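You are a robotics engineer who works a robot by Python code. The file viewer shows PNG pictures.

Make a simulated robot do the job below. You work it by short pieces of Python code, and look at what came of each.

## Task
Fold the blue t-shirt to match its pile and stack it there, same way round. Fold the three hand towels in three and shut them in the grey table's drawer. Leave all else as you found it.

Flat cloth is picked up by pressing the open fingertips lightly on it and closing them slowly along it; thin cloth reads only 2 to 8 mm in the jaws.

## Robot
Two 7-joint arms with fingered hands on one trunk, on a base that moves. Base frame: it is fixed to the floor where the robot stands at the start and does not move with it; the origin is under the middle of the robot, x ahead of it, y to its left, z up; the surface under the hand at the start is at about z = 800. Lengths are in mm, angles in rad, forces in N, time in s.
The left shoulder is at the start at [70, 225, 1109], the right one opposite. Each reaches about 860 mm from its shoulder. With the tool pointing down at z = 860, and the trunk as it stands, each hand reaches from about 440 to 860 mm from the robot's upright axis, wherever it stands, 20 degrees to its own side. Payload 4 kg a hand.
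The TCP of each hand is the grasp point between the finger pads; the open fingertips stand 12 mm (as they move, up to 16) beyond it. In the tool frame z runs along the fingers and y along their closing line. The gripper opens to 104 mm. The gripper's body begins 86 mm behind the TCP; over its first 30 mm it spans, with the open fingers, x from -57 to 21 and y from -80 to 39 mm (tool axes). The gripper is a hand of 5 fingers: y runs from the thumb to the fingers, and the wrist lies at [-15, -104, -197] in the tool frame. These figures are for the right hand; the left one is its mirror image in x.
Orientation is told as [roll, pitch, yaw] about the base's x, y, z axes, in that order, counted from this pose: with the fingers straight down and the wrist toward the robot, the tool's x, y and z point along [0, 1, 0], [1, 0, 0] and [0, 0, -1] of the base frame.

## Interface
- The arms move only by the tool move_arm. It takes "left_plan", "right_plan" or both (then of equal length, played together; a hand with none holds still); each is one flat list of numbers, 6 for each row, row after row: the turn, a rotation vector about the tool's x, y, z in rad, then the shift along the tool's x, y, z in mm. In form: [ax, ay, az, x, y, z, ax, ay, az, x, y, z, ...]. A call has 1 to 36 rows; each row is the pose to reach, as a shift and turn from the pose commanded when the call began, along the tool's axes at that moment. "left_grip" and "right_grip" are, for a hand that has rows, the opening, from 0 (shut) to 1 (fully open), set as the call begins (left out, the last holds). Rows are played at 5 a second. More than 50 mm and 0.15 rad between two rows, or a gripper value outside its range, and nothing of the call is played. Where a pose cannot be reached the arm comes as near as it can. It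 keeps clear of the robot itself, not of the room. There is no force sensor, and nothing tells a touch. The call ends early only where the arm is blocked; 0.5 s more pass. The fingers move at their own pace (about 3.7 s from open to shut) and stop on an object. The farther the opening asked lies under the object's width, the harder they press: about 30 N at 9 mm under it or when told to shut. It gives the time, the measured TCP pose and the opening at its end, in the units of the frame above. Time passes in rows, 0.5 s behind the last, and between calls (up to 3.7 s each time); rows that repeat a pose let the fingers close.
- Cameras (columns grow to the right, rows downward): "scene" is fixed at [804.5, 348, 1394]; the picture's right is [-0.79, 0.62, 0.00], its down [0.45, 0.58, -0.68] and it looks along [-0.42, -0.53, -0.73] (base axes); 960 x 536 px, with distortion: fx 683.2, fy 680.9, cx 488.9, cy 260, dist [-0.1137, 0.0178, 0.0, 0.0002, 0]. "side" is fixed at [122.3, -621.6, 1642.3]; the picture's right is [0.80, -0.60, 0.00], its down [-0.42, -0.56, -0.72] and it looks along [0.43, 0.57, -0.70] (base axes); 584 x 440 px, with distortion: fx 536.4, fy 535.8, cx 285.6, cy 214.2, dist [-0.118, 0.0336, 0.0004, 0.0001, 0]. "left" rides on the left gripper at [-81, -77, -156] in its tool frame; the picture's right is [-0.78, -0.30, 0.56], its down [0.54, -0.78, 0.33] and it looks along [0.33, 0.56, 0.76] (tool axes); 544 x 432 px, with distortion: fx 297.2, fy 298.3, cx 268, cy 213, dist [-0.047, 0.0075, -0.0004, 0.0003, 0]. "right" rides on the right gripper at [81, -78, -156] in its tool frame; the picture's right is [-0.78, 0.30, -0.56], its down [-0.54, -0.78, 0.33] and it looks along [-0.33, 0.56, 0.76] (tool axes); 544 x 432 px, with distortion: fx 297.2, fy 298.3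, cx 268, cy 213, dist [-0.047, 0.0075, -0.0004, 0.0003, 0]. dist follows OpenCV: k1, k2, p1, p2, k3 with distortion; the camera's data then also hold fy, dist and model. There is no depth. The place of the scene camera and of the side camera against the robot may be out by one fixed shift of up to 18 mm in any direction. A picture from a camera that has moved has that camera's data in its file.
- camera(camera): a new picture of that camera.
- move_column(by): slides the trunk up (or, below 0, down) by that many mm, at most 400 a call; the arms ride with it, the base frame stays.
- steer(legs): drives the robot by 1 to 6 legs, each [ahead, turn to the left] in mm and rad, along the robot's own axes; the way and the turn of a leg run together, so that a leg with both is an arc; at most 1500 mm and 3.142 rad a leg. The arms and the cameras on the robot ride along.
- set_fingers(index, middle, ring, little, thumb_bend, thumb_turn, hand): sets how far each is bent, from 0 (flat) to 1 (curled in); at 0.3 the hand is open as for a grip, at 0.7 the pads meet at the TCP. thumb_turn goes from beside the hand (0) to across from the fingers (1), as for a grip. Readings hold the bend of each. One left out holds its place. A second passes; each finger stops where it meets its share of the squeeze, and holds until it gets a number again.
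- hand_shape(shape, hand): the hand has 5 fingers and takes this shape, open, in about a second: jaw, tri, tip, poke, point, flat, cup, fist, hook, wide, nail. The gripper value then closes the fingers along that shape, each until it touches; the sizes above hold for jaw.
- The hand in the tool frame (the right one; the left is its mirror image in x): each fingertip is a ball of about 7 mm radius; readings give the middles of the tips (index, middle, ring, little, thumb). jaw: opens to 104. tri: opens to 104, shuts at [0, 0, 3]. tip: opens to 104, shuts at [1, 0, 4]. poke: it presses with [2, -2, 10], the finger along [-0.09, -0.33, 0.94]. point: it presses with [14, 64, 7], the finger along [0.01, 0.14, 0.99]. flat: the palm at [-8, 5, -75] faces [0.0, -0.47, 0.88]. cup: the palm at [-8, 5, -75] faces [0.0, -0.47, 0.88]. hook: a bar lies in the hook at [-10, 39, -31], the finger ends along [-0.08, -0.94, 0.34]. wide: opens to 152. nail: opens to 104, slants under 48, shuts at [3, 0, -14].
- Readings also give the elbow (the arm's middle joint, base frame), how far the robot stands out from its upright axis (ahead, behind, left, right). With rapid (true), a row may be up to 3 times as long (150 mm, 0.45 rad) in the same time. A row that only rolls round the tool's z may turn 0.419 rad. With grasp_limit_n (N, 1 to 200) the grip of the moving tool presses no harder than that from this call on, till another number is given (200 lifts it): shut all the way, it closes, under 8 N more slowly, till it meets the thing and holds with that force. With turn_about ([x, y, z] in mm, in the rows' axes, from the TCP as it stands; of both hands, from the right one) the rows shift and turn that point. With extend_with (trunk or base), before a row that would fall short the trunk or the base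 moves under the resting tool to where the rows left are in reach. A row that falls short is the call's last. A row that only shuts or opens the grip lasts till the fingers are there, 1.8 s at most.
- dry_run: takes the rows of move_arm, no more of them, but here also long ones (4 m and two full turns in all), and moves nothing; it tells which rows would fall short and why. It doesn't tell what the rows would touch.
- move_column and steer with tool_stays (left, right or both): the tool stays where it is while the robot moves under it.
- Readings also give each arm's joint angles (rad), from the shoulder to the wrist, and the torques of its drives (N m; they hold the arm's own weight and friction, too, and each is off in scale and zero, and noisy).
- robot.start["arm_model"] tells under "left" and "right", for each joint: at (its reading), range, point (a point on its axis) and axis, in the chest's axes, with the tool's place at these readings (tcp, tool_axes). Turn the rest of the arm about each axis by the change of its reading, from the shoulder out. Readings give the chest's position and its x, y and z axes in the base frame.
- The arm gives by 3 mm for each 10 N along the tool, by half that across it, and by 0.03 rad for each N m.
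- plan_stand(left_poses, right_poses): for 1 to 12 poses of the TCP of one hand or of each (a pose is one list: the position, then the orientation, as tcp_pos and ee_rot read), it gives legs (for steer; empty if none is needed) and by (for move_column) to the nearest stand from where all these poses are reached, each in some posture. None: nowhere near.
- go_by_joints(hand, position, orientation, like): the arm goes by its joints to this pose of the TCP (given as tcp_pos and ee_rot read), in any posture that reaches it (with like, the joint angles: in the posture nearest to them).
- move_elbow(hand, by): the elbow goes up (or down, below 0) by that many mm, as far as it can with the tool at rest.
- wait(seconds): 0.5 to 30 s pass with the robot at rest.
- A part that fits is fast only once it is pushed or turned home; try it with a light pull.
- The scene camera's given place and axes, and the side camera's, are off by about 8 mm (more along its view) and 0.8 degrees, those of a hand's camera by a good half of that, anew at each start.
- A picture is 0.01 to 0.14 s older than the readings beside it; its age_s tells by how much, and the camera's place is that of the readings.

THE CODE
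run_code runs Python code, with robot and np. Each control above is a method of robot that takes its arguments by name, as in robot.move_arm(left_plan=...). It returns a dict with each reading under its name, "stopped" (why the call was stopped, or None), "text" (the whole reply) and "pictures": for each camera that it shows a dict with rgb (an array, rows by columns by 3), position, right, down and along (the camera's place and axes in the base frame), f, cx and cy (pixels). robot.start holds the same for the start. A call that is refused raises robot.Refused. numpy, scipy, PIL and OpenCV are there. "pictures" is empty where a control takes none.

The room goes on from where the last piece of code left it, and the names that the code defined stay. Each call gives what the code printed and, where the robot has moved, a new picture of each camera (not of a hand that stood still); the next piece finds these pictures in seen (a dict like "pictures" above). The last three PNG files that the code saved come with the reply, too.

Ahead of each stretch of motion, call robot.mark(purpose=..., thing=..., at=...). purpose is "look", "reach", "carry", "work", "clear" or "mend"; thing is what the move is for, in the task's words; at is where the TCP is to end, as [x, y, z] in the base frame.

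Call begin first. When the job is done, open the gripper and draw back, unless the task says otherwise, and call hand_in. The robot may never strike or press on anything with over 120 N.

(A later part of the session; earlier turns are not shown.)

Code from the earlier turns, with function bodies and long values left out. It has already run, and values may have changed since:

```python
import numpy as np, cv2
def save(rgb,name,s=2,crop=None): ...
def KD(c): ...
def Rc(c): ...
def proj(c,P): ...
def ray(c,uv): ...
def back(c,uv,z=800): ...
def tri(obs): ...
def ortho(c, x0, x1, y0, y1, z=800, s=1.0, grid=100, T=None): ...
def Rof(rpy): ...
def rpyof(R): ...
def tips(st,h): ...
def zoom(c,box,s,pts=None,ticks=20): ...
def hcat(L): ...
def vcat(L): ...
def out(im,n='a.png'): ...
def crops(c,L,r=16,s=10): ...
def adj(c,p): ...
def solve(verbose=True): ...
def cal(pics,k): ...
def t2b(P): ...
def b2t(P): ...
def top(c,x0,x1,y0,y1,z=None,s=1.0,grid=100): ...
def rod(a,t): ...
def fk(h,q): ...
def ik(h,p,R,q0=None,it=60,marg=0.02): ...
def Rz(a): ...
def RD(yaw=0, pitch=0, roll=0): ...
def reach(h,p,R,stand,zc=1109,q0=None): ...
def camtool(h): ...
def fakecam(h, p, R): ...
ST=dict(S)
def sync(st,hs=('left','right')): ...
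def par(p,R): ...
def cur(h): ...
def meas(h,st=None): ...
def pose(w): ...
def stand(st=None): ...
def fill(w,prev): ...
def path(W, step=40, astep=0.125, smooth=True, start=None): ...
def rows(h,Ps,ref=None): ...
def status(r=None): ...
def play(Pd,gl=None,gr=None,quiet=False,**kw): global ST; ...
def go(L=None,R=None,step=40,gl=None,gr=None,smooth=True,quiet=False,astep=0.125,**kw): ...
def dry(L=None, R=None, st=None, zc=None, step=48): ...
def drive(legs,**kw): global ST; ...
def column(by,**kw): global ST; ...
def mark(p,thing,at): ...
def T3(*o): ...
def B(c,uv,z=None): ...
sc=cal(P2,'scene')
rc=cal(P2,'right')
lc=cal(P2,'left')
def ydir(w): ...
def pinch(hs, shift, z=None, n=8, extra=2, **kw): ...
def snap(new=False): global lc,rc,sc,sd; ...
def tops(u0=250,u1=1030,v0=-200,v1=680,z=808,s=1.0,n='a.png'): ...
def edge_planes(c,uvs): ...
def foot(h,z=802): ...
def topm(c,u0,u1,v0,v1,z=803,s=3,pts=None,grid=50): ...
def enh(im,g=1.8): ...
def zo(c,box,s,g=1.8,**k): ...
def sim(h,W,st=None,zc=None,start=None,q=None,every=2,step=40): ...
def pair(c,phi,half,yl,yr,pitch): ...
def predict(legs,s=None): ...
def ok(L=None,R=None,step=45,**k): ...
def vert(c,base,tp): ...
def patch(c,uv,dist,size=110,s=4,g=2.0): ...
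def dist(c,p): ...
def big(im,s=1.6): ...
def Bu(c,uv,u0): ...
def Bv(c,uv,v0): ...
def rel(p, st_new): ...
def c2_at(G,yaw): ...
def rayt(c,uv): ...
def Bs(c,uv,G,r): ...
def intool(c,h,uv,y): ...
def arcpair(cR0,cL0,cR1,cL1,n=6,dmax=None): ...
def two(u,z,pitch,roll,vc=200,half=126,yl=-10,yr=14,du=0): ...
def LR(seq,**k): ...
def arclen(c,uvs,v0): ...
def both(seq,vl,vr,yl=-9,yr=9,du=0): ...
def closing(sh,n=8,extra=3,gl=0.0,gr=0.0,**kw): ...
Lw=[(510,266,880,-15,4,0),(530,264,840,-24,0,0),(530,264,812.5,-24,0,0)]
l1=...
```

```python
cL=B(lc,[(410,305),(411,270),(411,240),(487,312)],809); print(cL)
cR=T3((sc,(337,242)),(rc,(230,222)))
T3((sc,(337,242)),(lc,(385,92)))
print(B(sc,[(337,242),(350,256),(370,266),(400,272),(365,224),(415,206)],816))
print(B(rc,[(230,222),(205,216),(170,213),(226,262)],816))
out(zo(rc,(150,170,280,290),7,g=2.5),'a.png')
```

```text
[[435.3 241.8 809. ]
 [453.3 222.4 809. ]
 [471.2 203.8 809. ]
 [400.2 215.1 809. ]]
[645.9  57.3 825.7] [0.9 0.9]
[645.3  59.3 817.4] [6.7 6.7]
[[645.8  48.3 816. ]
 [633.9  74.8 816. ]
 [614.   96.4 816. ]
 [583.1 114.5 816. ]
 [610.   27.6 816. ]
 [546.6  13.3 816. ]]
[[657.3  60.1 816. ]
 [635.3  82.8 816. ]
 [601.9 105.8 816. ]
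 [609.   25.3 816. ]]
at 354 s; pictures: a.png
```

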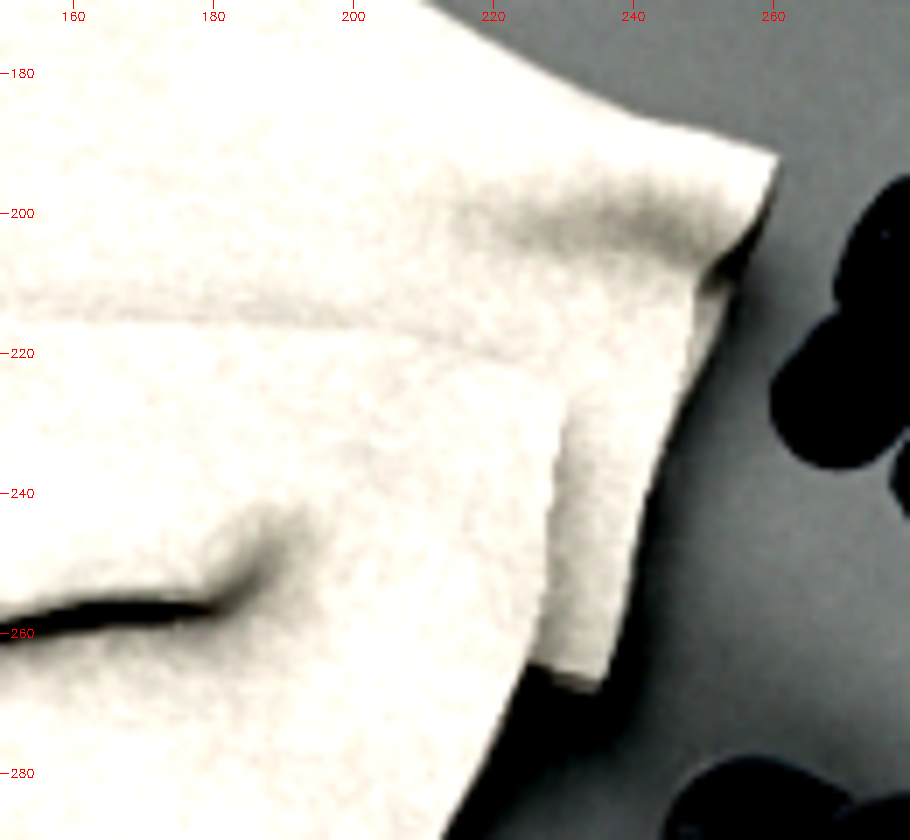

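```python
mark('mend','white hand towel (hem corners)',(630,67,822))
Lw=[(447,232,860,25,2,0),(443.6,220.5,835,36,-2,0),(443.6,220.5,812.5,38,-3,0)]
Rw=[(618,45,885,15,4,3),(632,66,848,12,-6,0),(631,67,822,12,-7,0)]
print(ok(L=Lw,R=Rw,st=(-95,167,0)))
```

```text
True
at 354 s; pictures: scene, side
```

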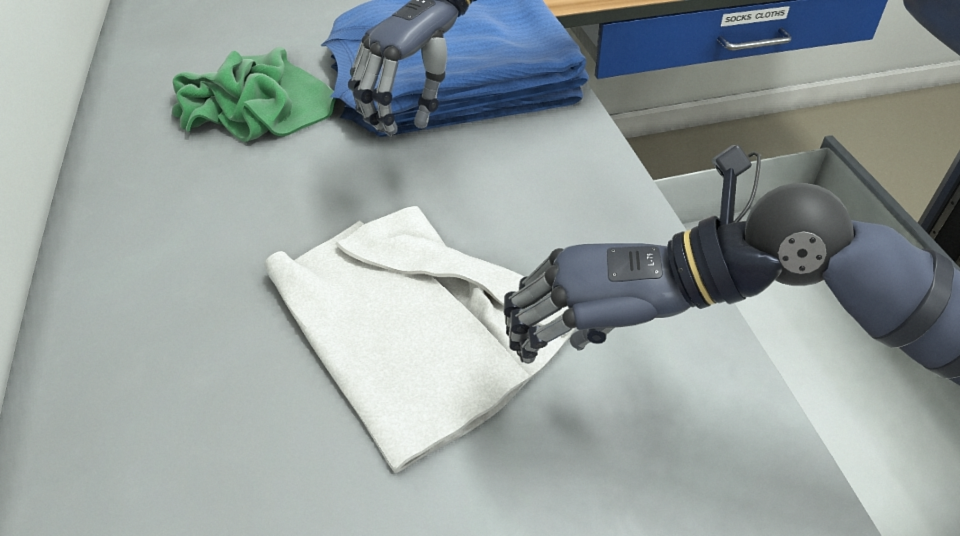

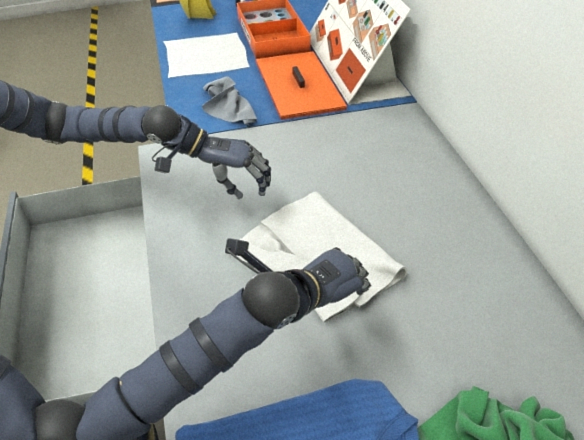

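```python
drive([[46,0]])
if ok(L=Lw,R=Rw):
    go(L=Lw,R=Rw,step=25,gl=0.25,gr=0.26)
snap(new=True)
out(hcat([zo(lc,(180,150,400,380),3.2,g=1.5),zo(rc,(150,150,370,380),3.2,g=1.8)]),'a.png')
out(zo(sc,(280,190,420,300),6,g=1.2),'b.png')
```

```text
left [514.3 289.1 891.  -19.8  19.8  -0.2] gap 36.3 q [ 0.53  0.54 -0.66  1.8   0.38 -0.94  0.45] elbow [130. 549. 965.]
right [590.2  -9.8 925.5  25.   18.1  10. ] gap 31.7 q [ 0.72  0.47 -0.45  1.38  0.96 -0.96 -0.14] elbow [ 180. -202.  993.]
stand [-100.6  164.     0.1] chest z 1205.7 stopped None t 355.5
left [444.5 220.6 815.3  37.9  -2.7  -0.3] gap 26.6 q [ 0.49 -0.02 -0.68  1.56 -0.3  -1.78  1.23] elbow [137. 369. 922.]
right [631.6  66.8 821.8  11.7  -6.8  -0.2] gap 27.2 q [ 1.04  0.03 -0.66  0.62  0.49 -1.03  0.16] elbow [ 262.  -58. 1052.]
stand [-100.8  164.     0.1] chest z 1206.0 stopped None t 358.6
at 359 s; pictures: scene, right, left, side, a.png, b.png
```

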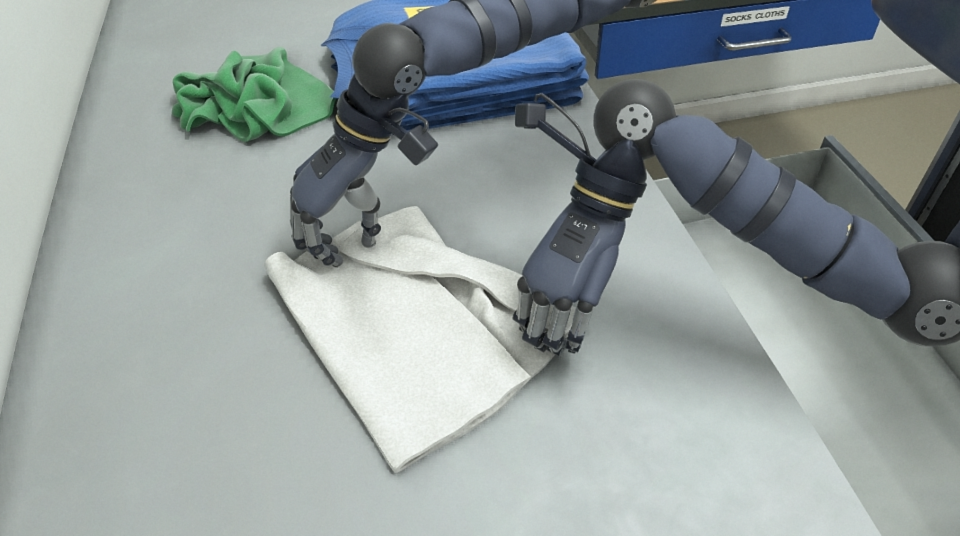

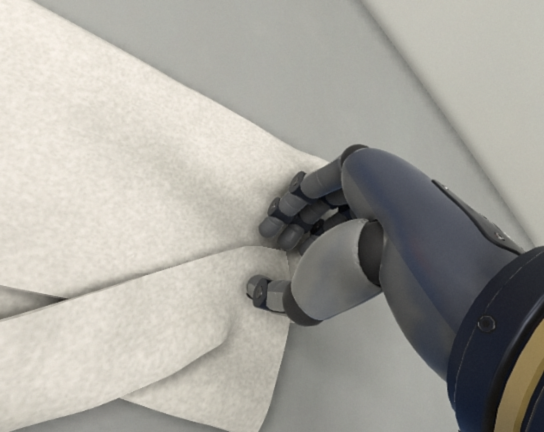

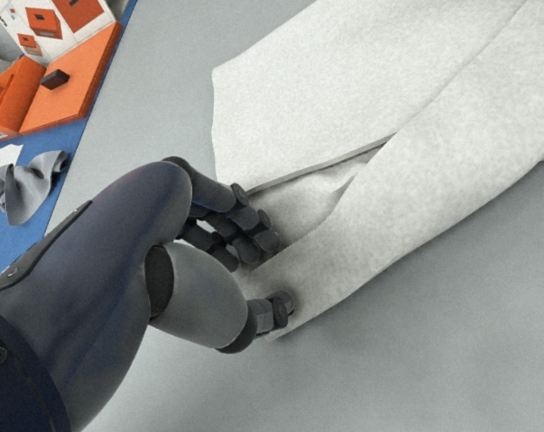

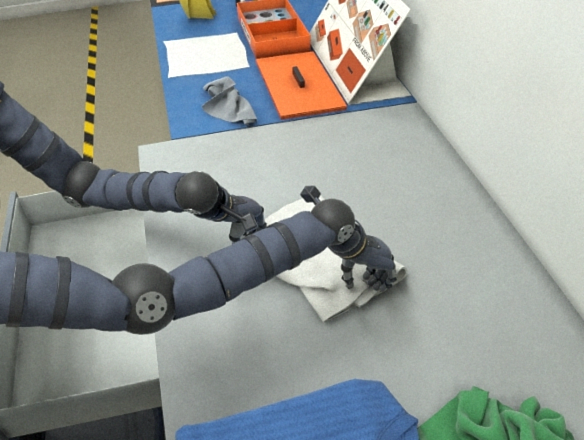

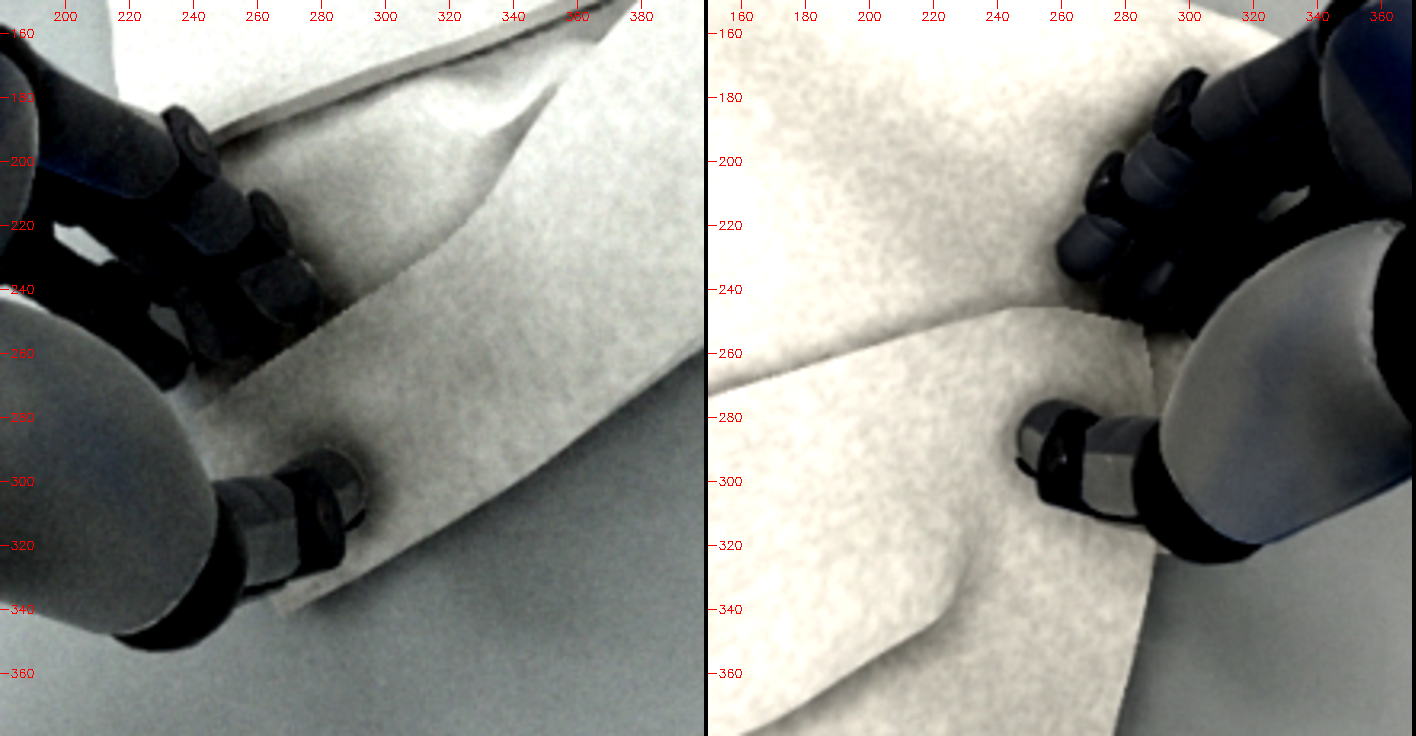

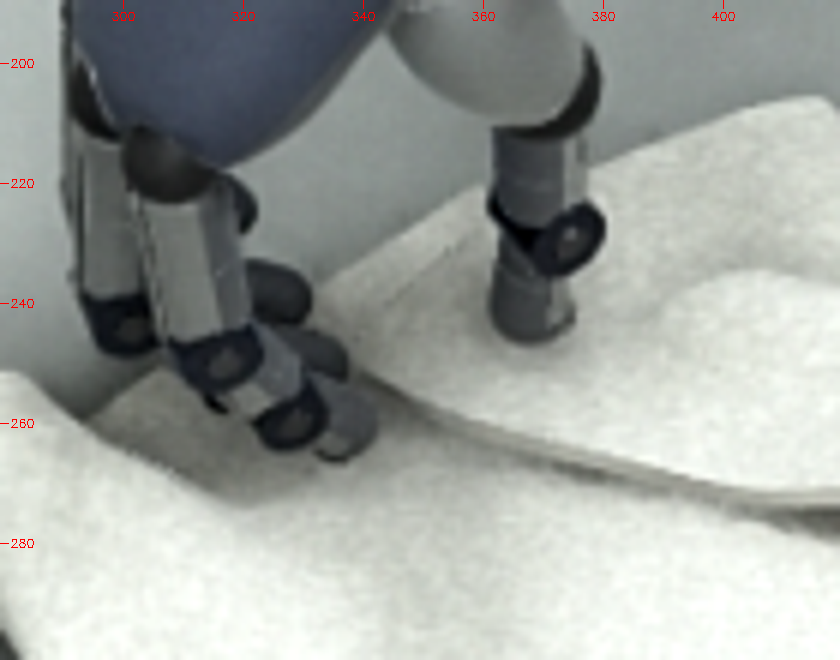

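```python
cl,cr=cur('left'),cur('right')
Pl=[];Pr=[]
for i in range(9):
    t=min(1,(i+1)/6)
    a=cl.copy(); a[:2]+=-9*t*np.array([np.cos(np.radians(38)),np.sin(np.radians(38))]); a[2]=812
    b=cr.copy(); b[:2]+=-9*t*np.array([np.cos(np.radians(12)),np.sin(np.radians(12))]); b[2]=817.5
    Pl.append(a);Pr.append(b)
play({'right':np.array([np.r_[cr[:2],817.5,cr[3:]]])},quiet=True)
play({'left':np.array(Pl),'right':np.array(Pr)},gl=0.0,gr=0.0)
print(ST['left_fingertips'],ST['right_fingertips'])
snap(new=True)
out(hcat([zo(lc,(180,150,400,380),3.2,g=1.5),zo(rc,(150,150,370,380),3.2,g=1.8)]),'a.png')
out(hcat([zo(sc,(280,190,420,300),5,g=1.2),zo(sc,(480,270,620,380),5,g=1.2)]),'b.png')
```

```text
left [437.5 214.3 815.   38.   -2.8  -0.1] gap 2.7 q [ 0.48 -0.03 -0.69  1.56 -0.31 -1.8   1.23] elbow [135. 365. 921.]
right [623.3  65.9 818.7  11.9  -6.8  -0.1] gap 0.0 q [ 1.    0.05 -0.67  0.71  0.48 -1.06  0.18] elbow [ 255.  -67. 1041.]
stand [-100.8  164.     0.1] chest z 1206.1 stopped None t 361.7
[[-3.0, 6.4, 3.9], [11.1, 10.1, 3.9], [27.3, 2.8, 0.5], [42.7, 5.1, -12.3], [4.2, -3.4, 0.2]] [[6.3, 2.6, 4.4], [-11.0, -1.3, 2.6], [-27.9, 0.1, 0.5], [-43.2, 1.4, -11.5], [-1.1, -7.2, 1.4]]
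at 362 s; pictures: scene, right, left, side, a.png, b.png
```

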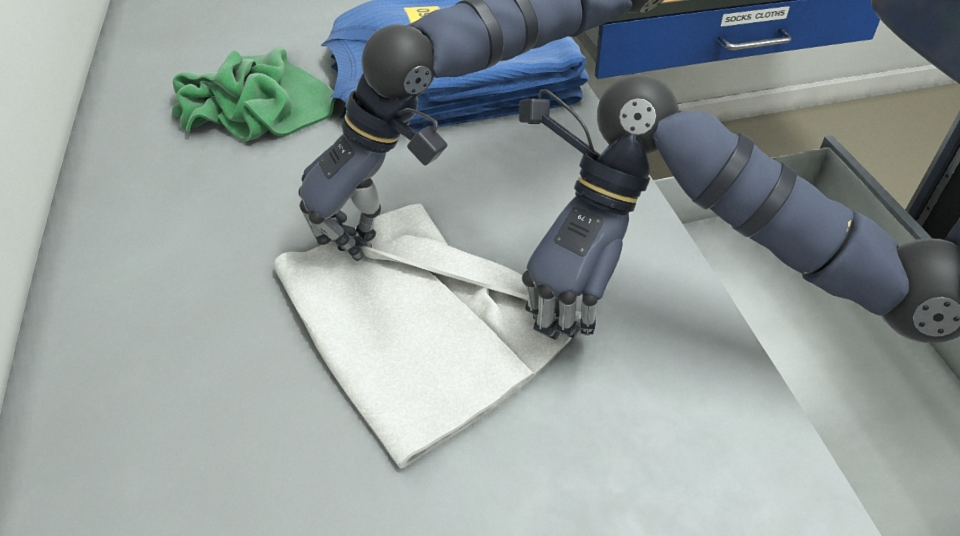

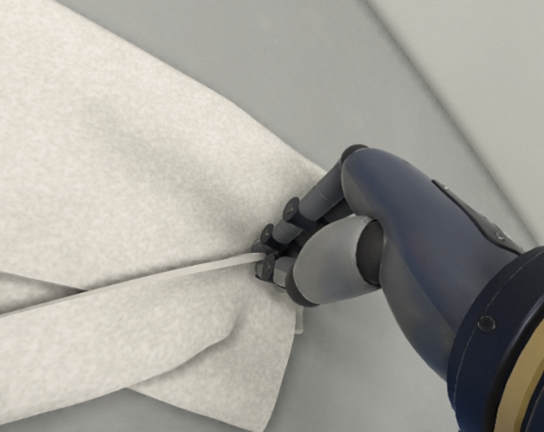

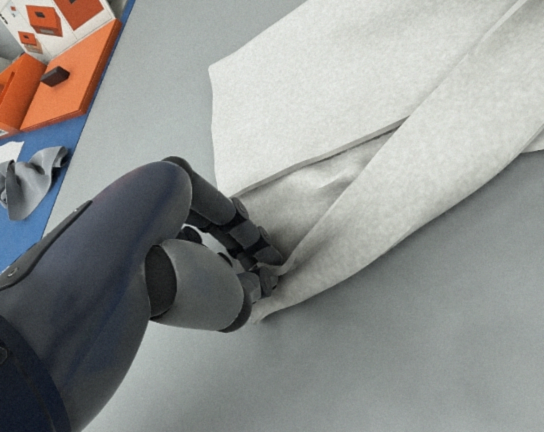

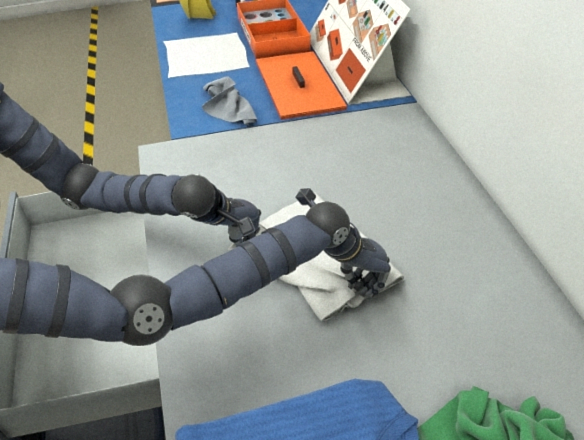

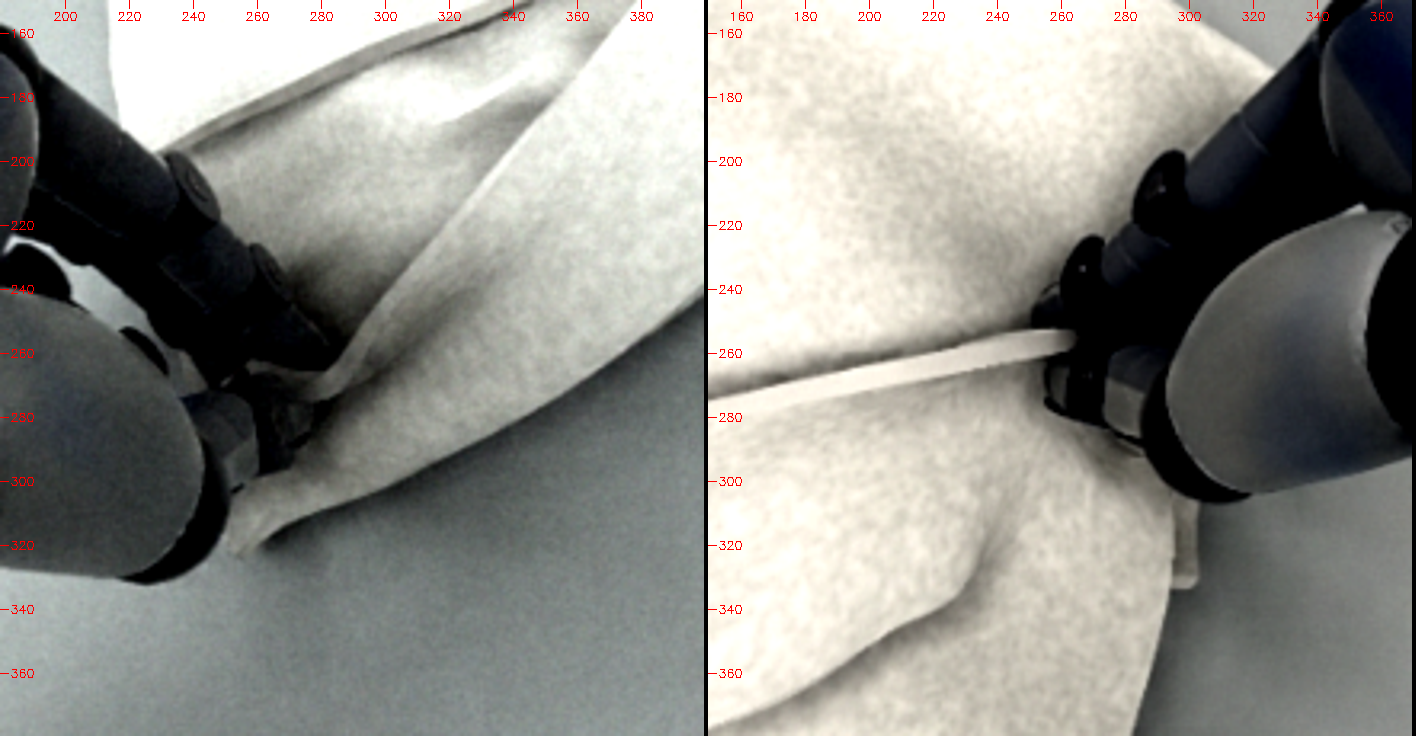

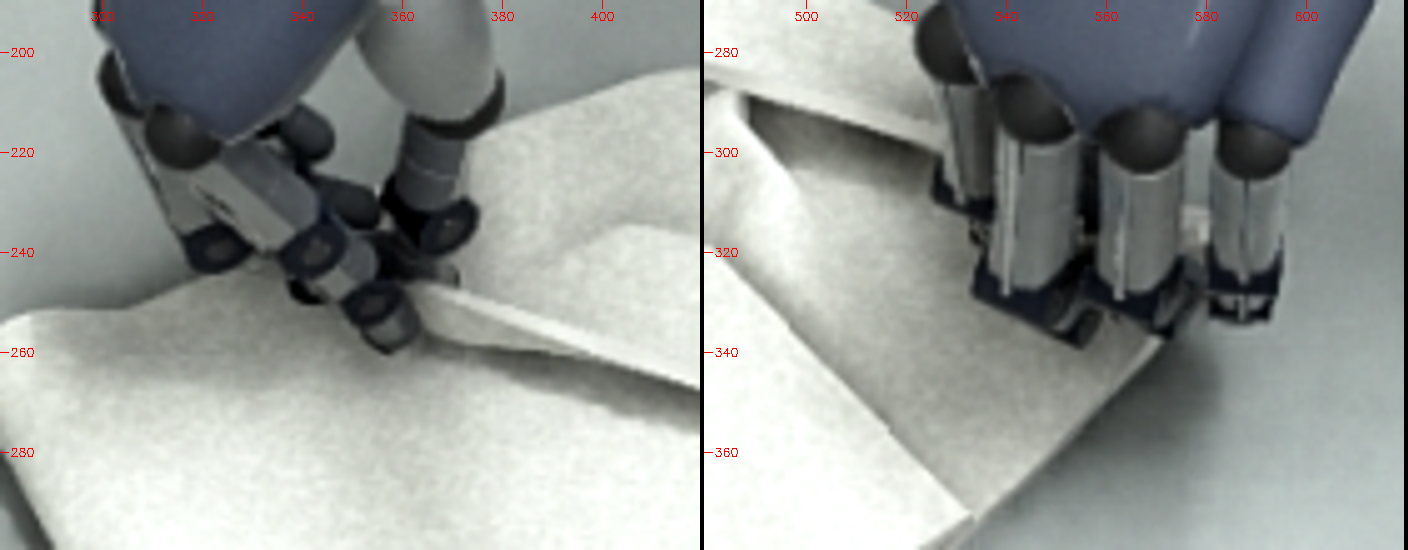

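```python
mark('mend','white hand towel (square up)',(300,135,855))
Lw=[(440,222,850,30,2,-3),(440,228,900,20,10,-8),(378,212,868,12,20,-10)]
Rw=[(612,52,865,16,0,3),(560,15,912,28,10,8),(478,-14,868,32,20,10)]
if ok(L=Lw,R=Rw): go(L=Lw,R=Rw,step=22)
snap(new=True)
tops(250,750,-60,380,z=808,s=1.6)
```

```text
left [377.8 210.9 868.4  12.   19.8 -10. ] gap 2.3 q [ 0.26  0.31 -0.91  2.12 -0.43 -1.46  1.16] elbow [ 63. 476. 901.]
right [477.7 -12.3 867.4  32.   19.8  10.1] gap 0.0 q [ 0.34  0.6  -0.35  1.72  1.07 -0.87 -0.24] elbow [  79. -242.  953.]
stand [-100.7  164.1    0.1] chest z 1205.9 stopped None t 364.4
at 365 s; pictures: scene, right, left, side, a.png
```

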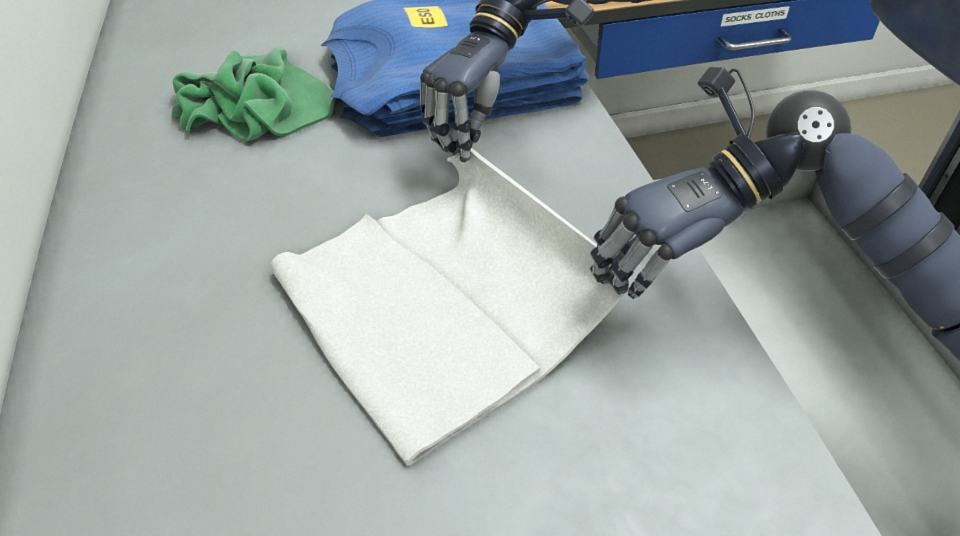

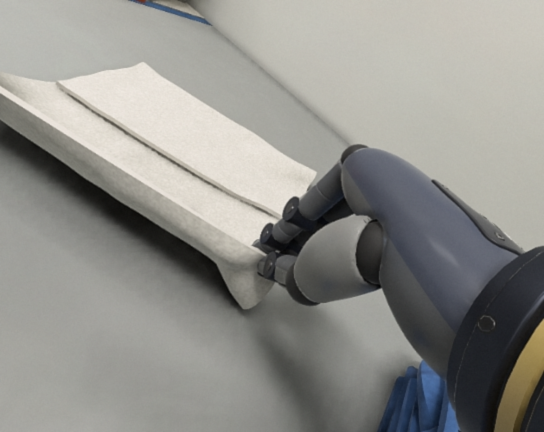

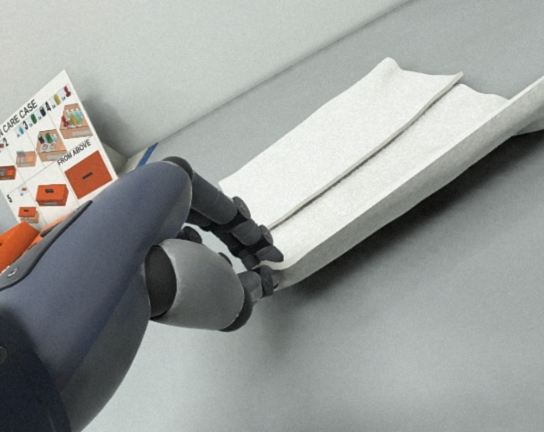

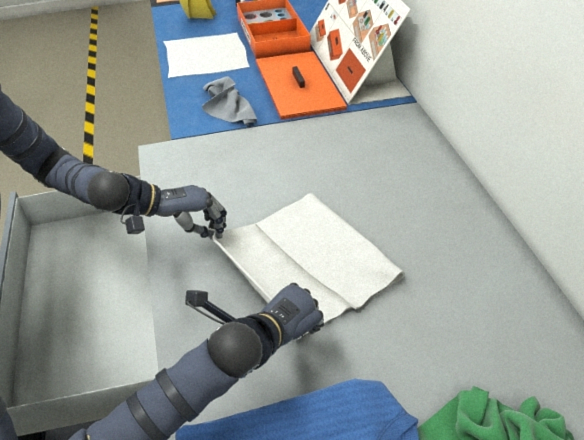

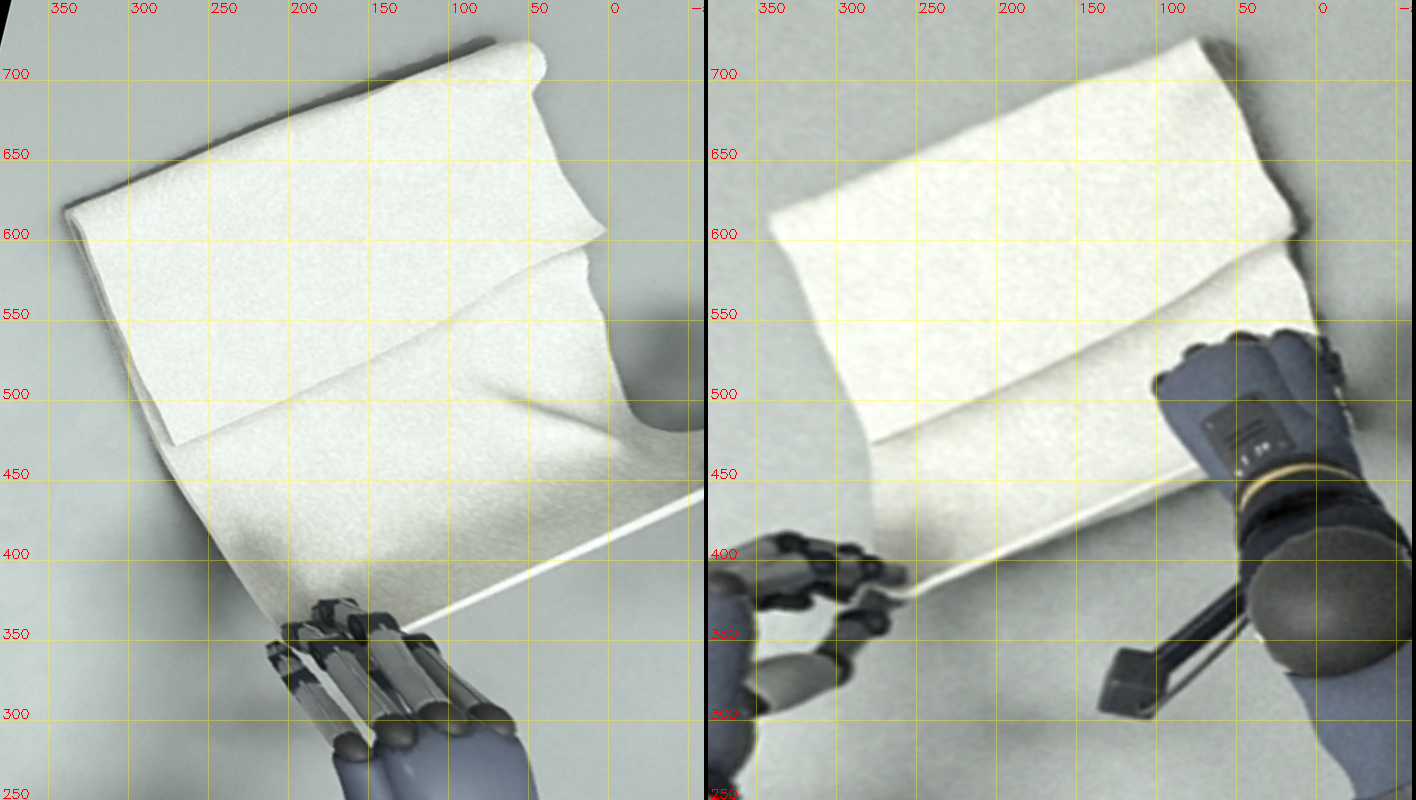

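```python
Lw=[(345,226,862,5,20,-10),(300,258,858,-6,20,-10)]
Rw=[(405,-14,862,26,20,10),(290,12,858,12,20,10)]
if ok(L=Lw,R=Rw): go(L=Lw,R=Rw,step=20)
snap(new=True)
tops(250,700,-60,380,z=808,s=1.6)
```

```text
left [299.8 257.4 858.3  -6.   20.1 -10.2] gap 2.3 q [ 0.1   0.74 -0.91  2.38 -0.28 -1.14  1.17] elbow [  7. 599. 953.]
right [290.8  13.4 857.3  12.   20.2   9.8] gap 0.0 q [-0.41  0.39 -0.16  2.41  0.25 -0.9   0.25] elbow [-135. -184.  917.]
stand [-100.8  164.     0.1] chest z 1205.4 stopped None t 367.0
at 367 s; pictures: scene, right, left, side, a.png
```

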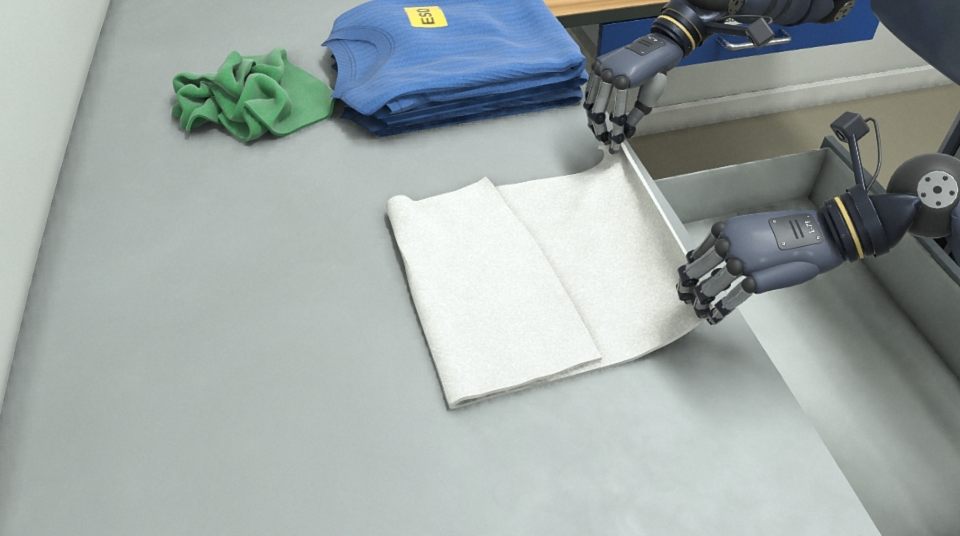

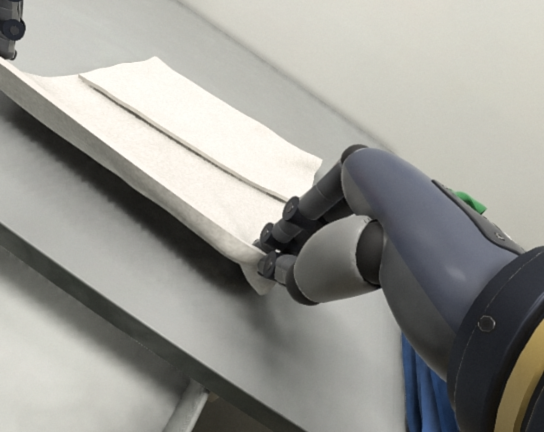

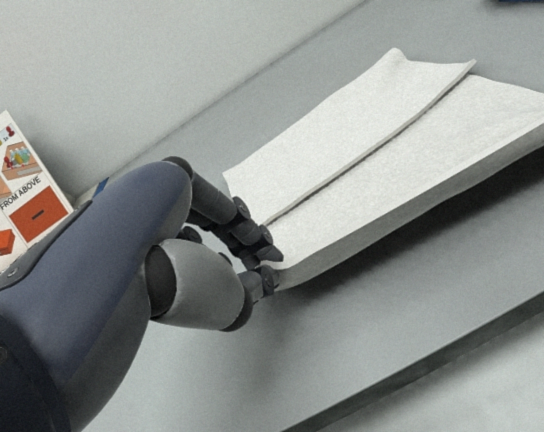

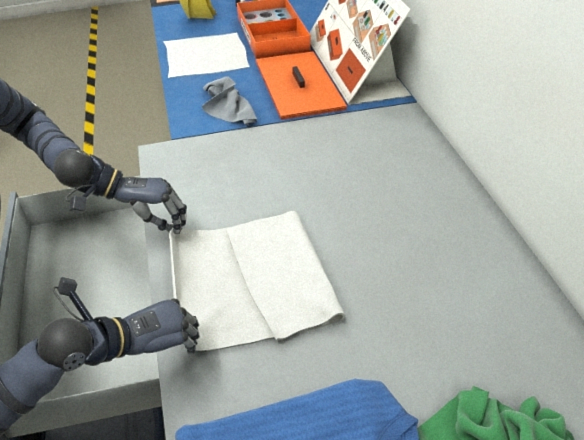

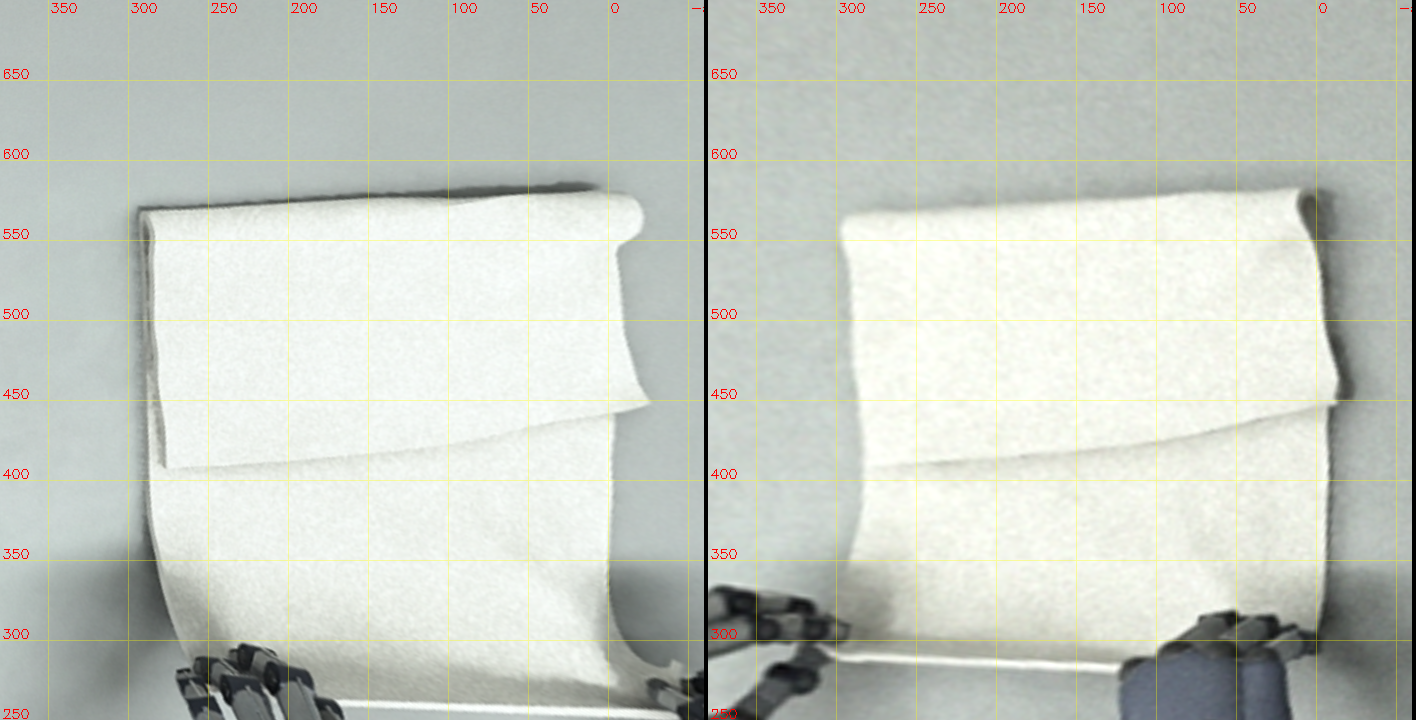

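```python
mark('work','white hand towel (second fold)',(548,143,832))
Lw=[(345,261,900,-7,14,-7),(410,264,924,-7,8,-4),(480,266,897,-7,0,-2),(525,267,850,-7,-6,0),(538,267,830,-7,-8,0)]
Rw=[(340,15,905,11,14,7),(414,17,936,10,8,4),(492,19,906,9,0,2),(542,20,856,9,-6,0),(557,20,836,9,-8,0)]
if ok(L=Lw,R=Rw): go(L=Lw,R=Rw,step=20)
snap(new=True)
tops(330,660,-60,340,z=812,s=1.8)
```

```text
left [538.5 265.6 830.   -7.3  -8.   -0.2] gap 2.3 q [ 0.83  0.3  -0.84  1.31  0.51 -1.31  0.56] elbow [ 216.  472. 1001.]
right [557.7  21.6 834.9   9.2  -8.1  -0. ] gap 0.0 q [ 0.74  0.2  -0.5   1.24  0.37 -1.35  0.24] elbow [ 203. -116.  979.]
stand [-100.8  164.     0.1] chest z 1206.1 stopped None t 371.0
at 371 s; pictures: scene, right, left, side, a.png
```

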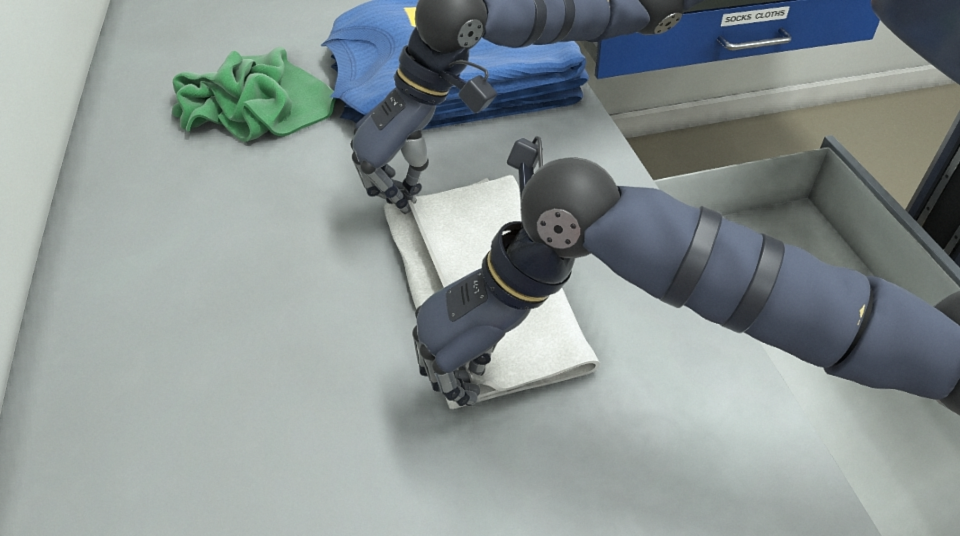

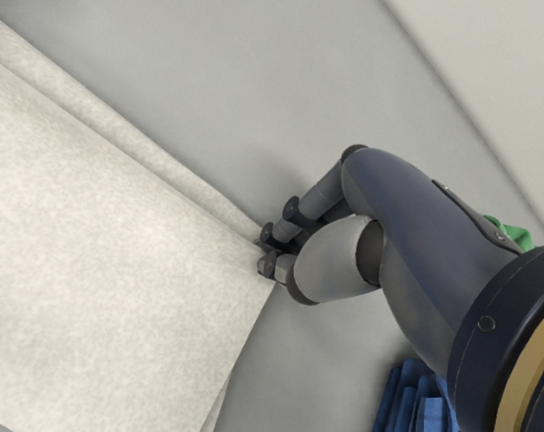

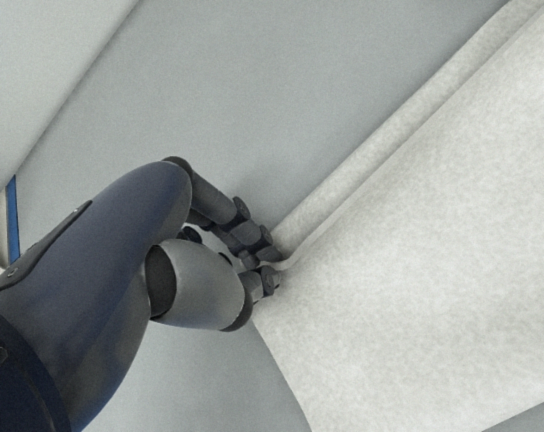

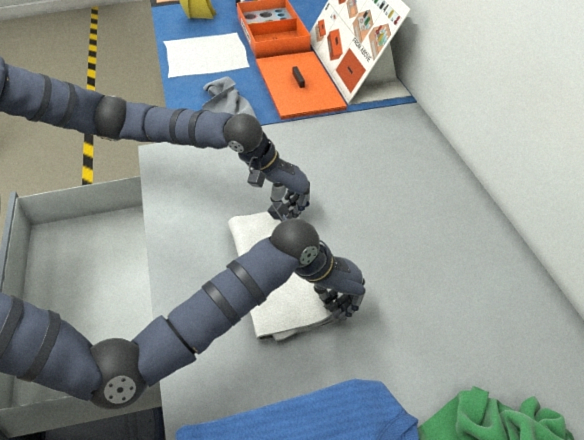

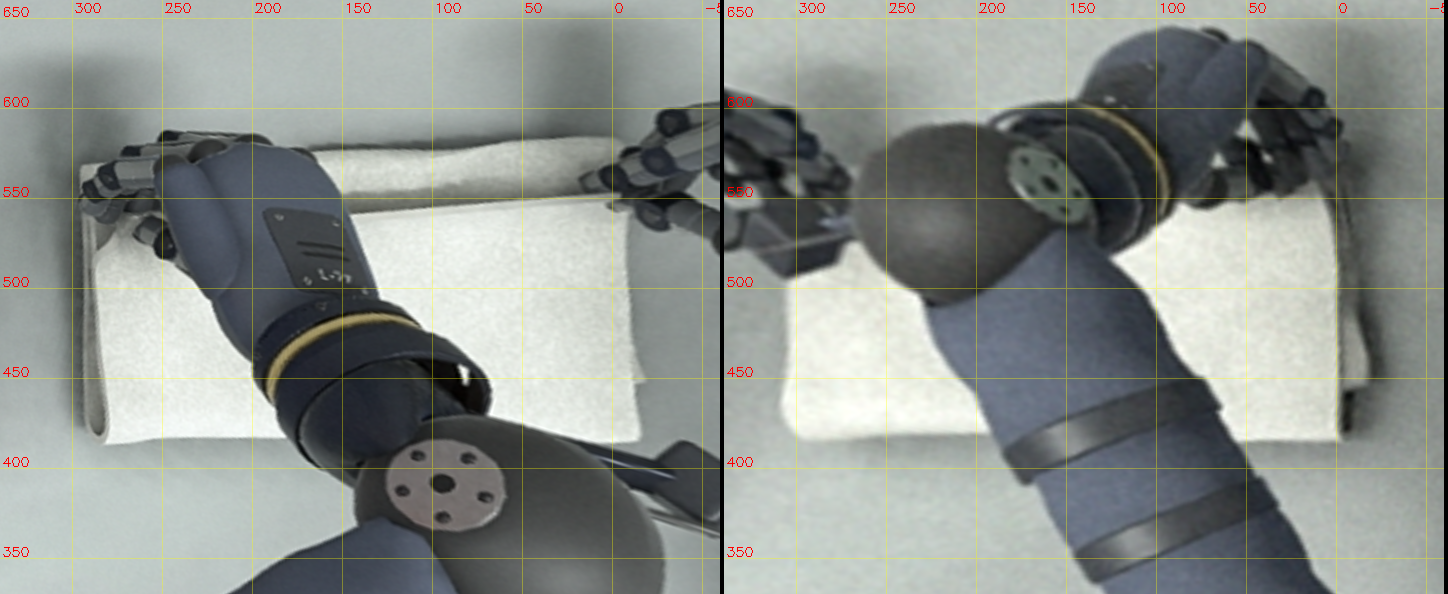

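```python
mark('reach','white hand towel (all layers)',(563,143,812))
cl,cr=cur('left'),cur('right')
play({'left':np.array([cl+[2,0,2,0,0,0],cl+[6,0,6,0,0,0]]),'right':np.array([cr+[2,0,2,0,0,0],cr+[5,0,6,0,0,0]])},gl=0.38,gr=0.38,quiet=True)
go(L=[(556,266,838,-6,-7,0),(557,265,812,-6,-7,0)],R=[(570,22,843,7,-7,0),(571,23,812,7,-7,0)],step=10)
snap(new=True)
out(hcat([zo(lc,(180,150,400,380),3.2,g=1.5),zo(rc,(150,150,370,380),3.2,g=1.5)]),'a.png')
```

```text
left [557.4 264.6 815.2  -5.9  -7.   -0.2] gap 39.5 q [ 0.85  0.26 -0.84  1.19  0.48 -1.23  0.55] elbow [ 221.  457. 1003.]
right [572.3  23.3 816.7   6.8  -6.8  -0.3] gap 38.8 q [ 0.76  0.16 -0.5   1.14  0.32 -1.26  0.27] elbow [ 206. -106.  981.]
stand [-100.8  164.     0.1] chest z 1206.2 stopped None t 374.5
at 375 s; pictures: scene, right, left, side, a.png
```

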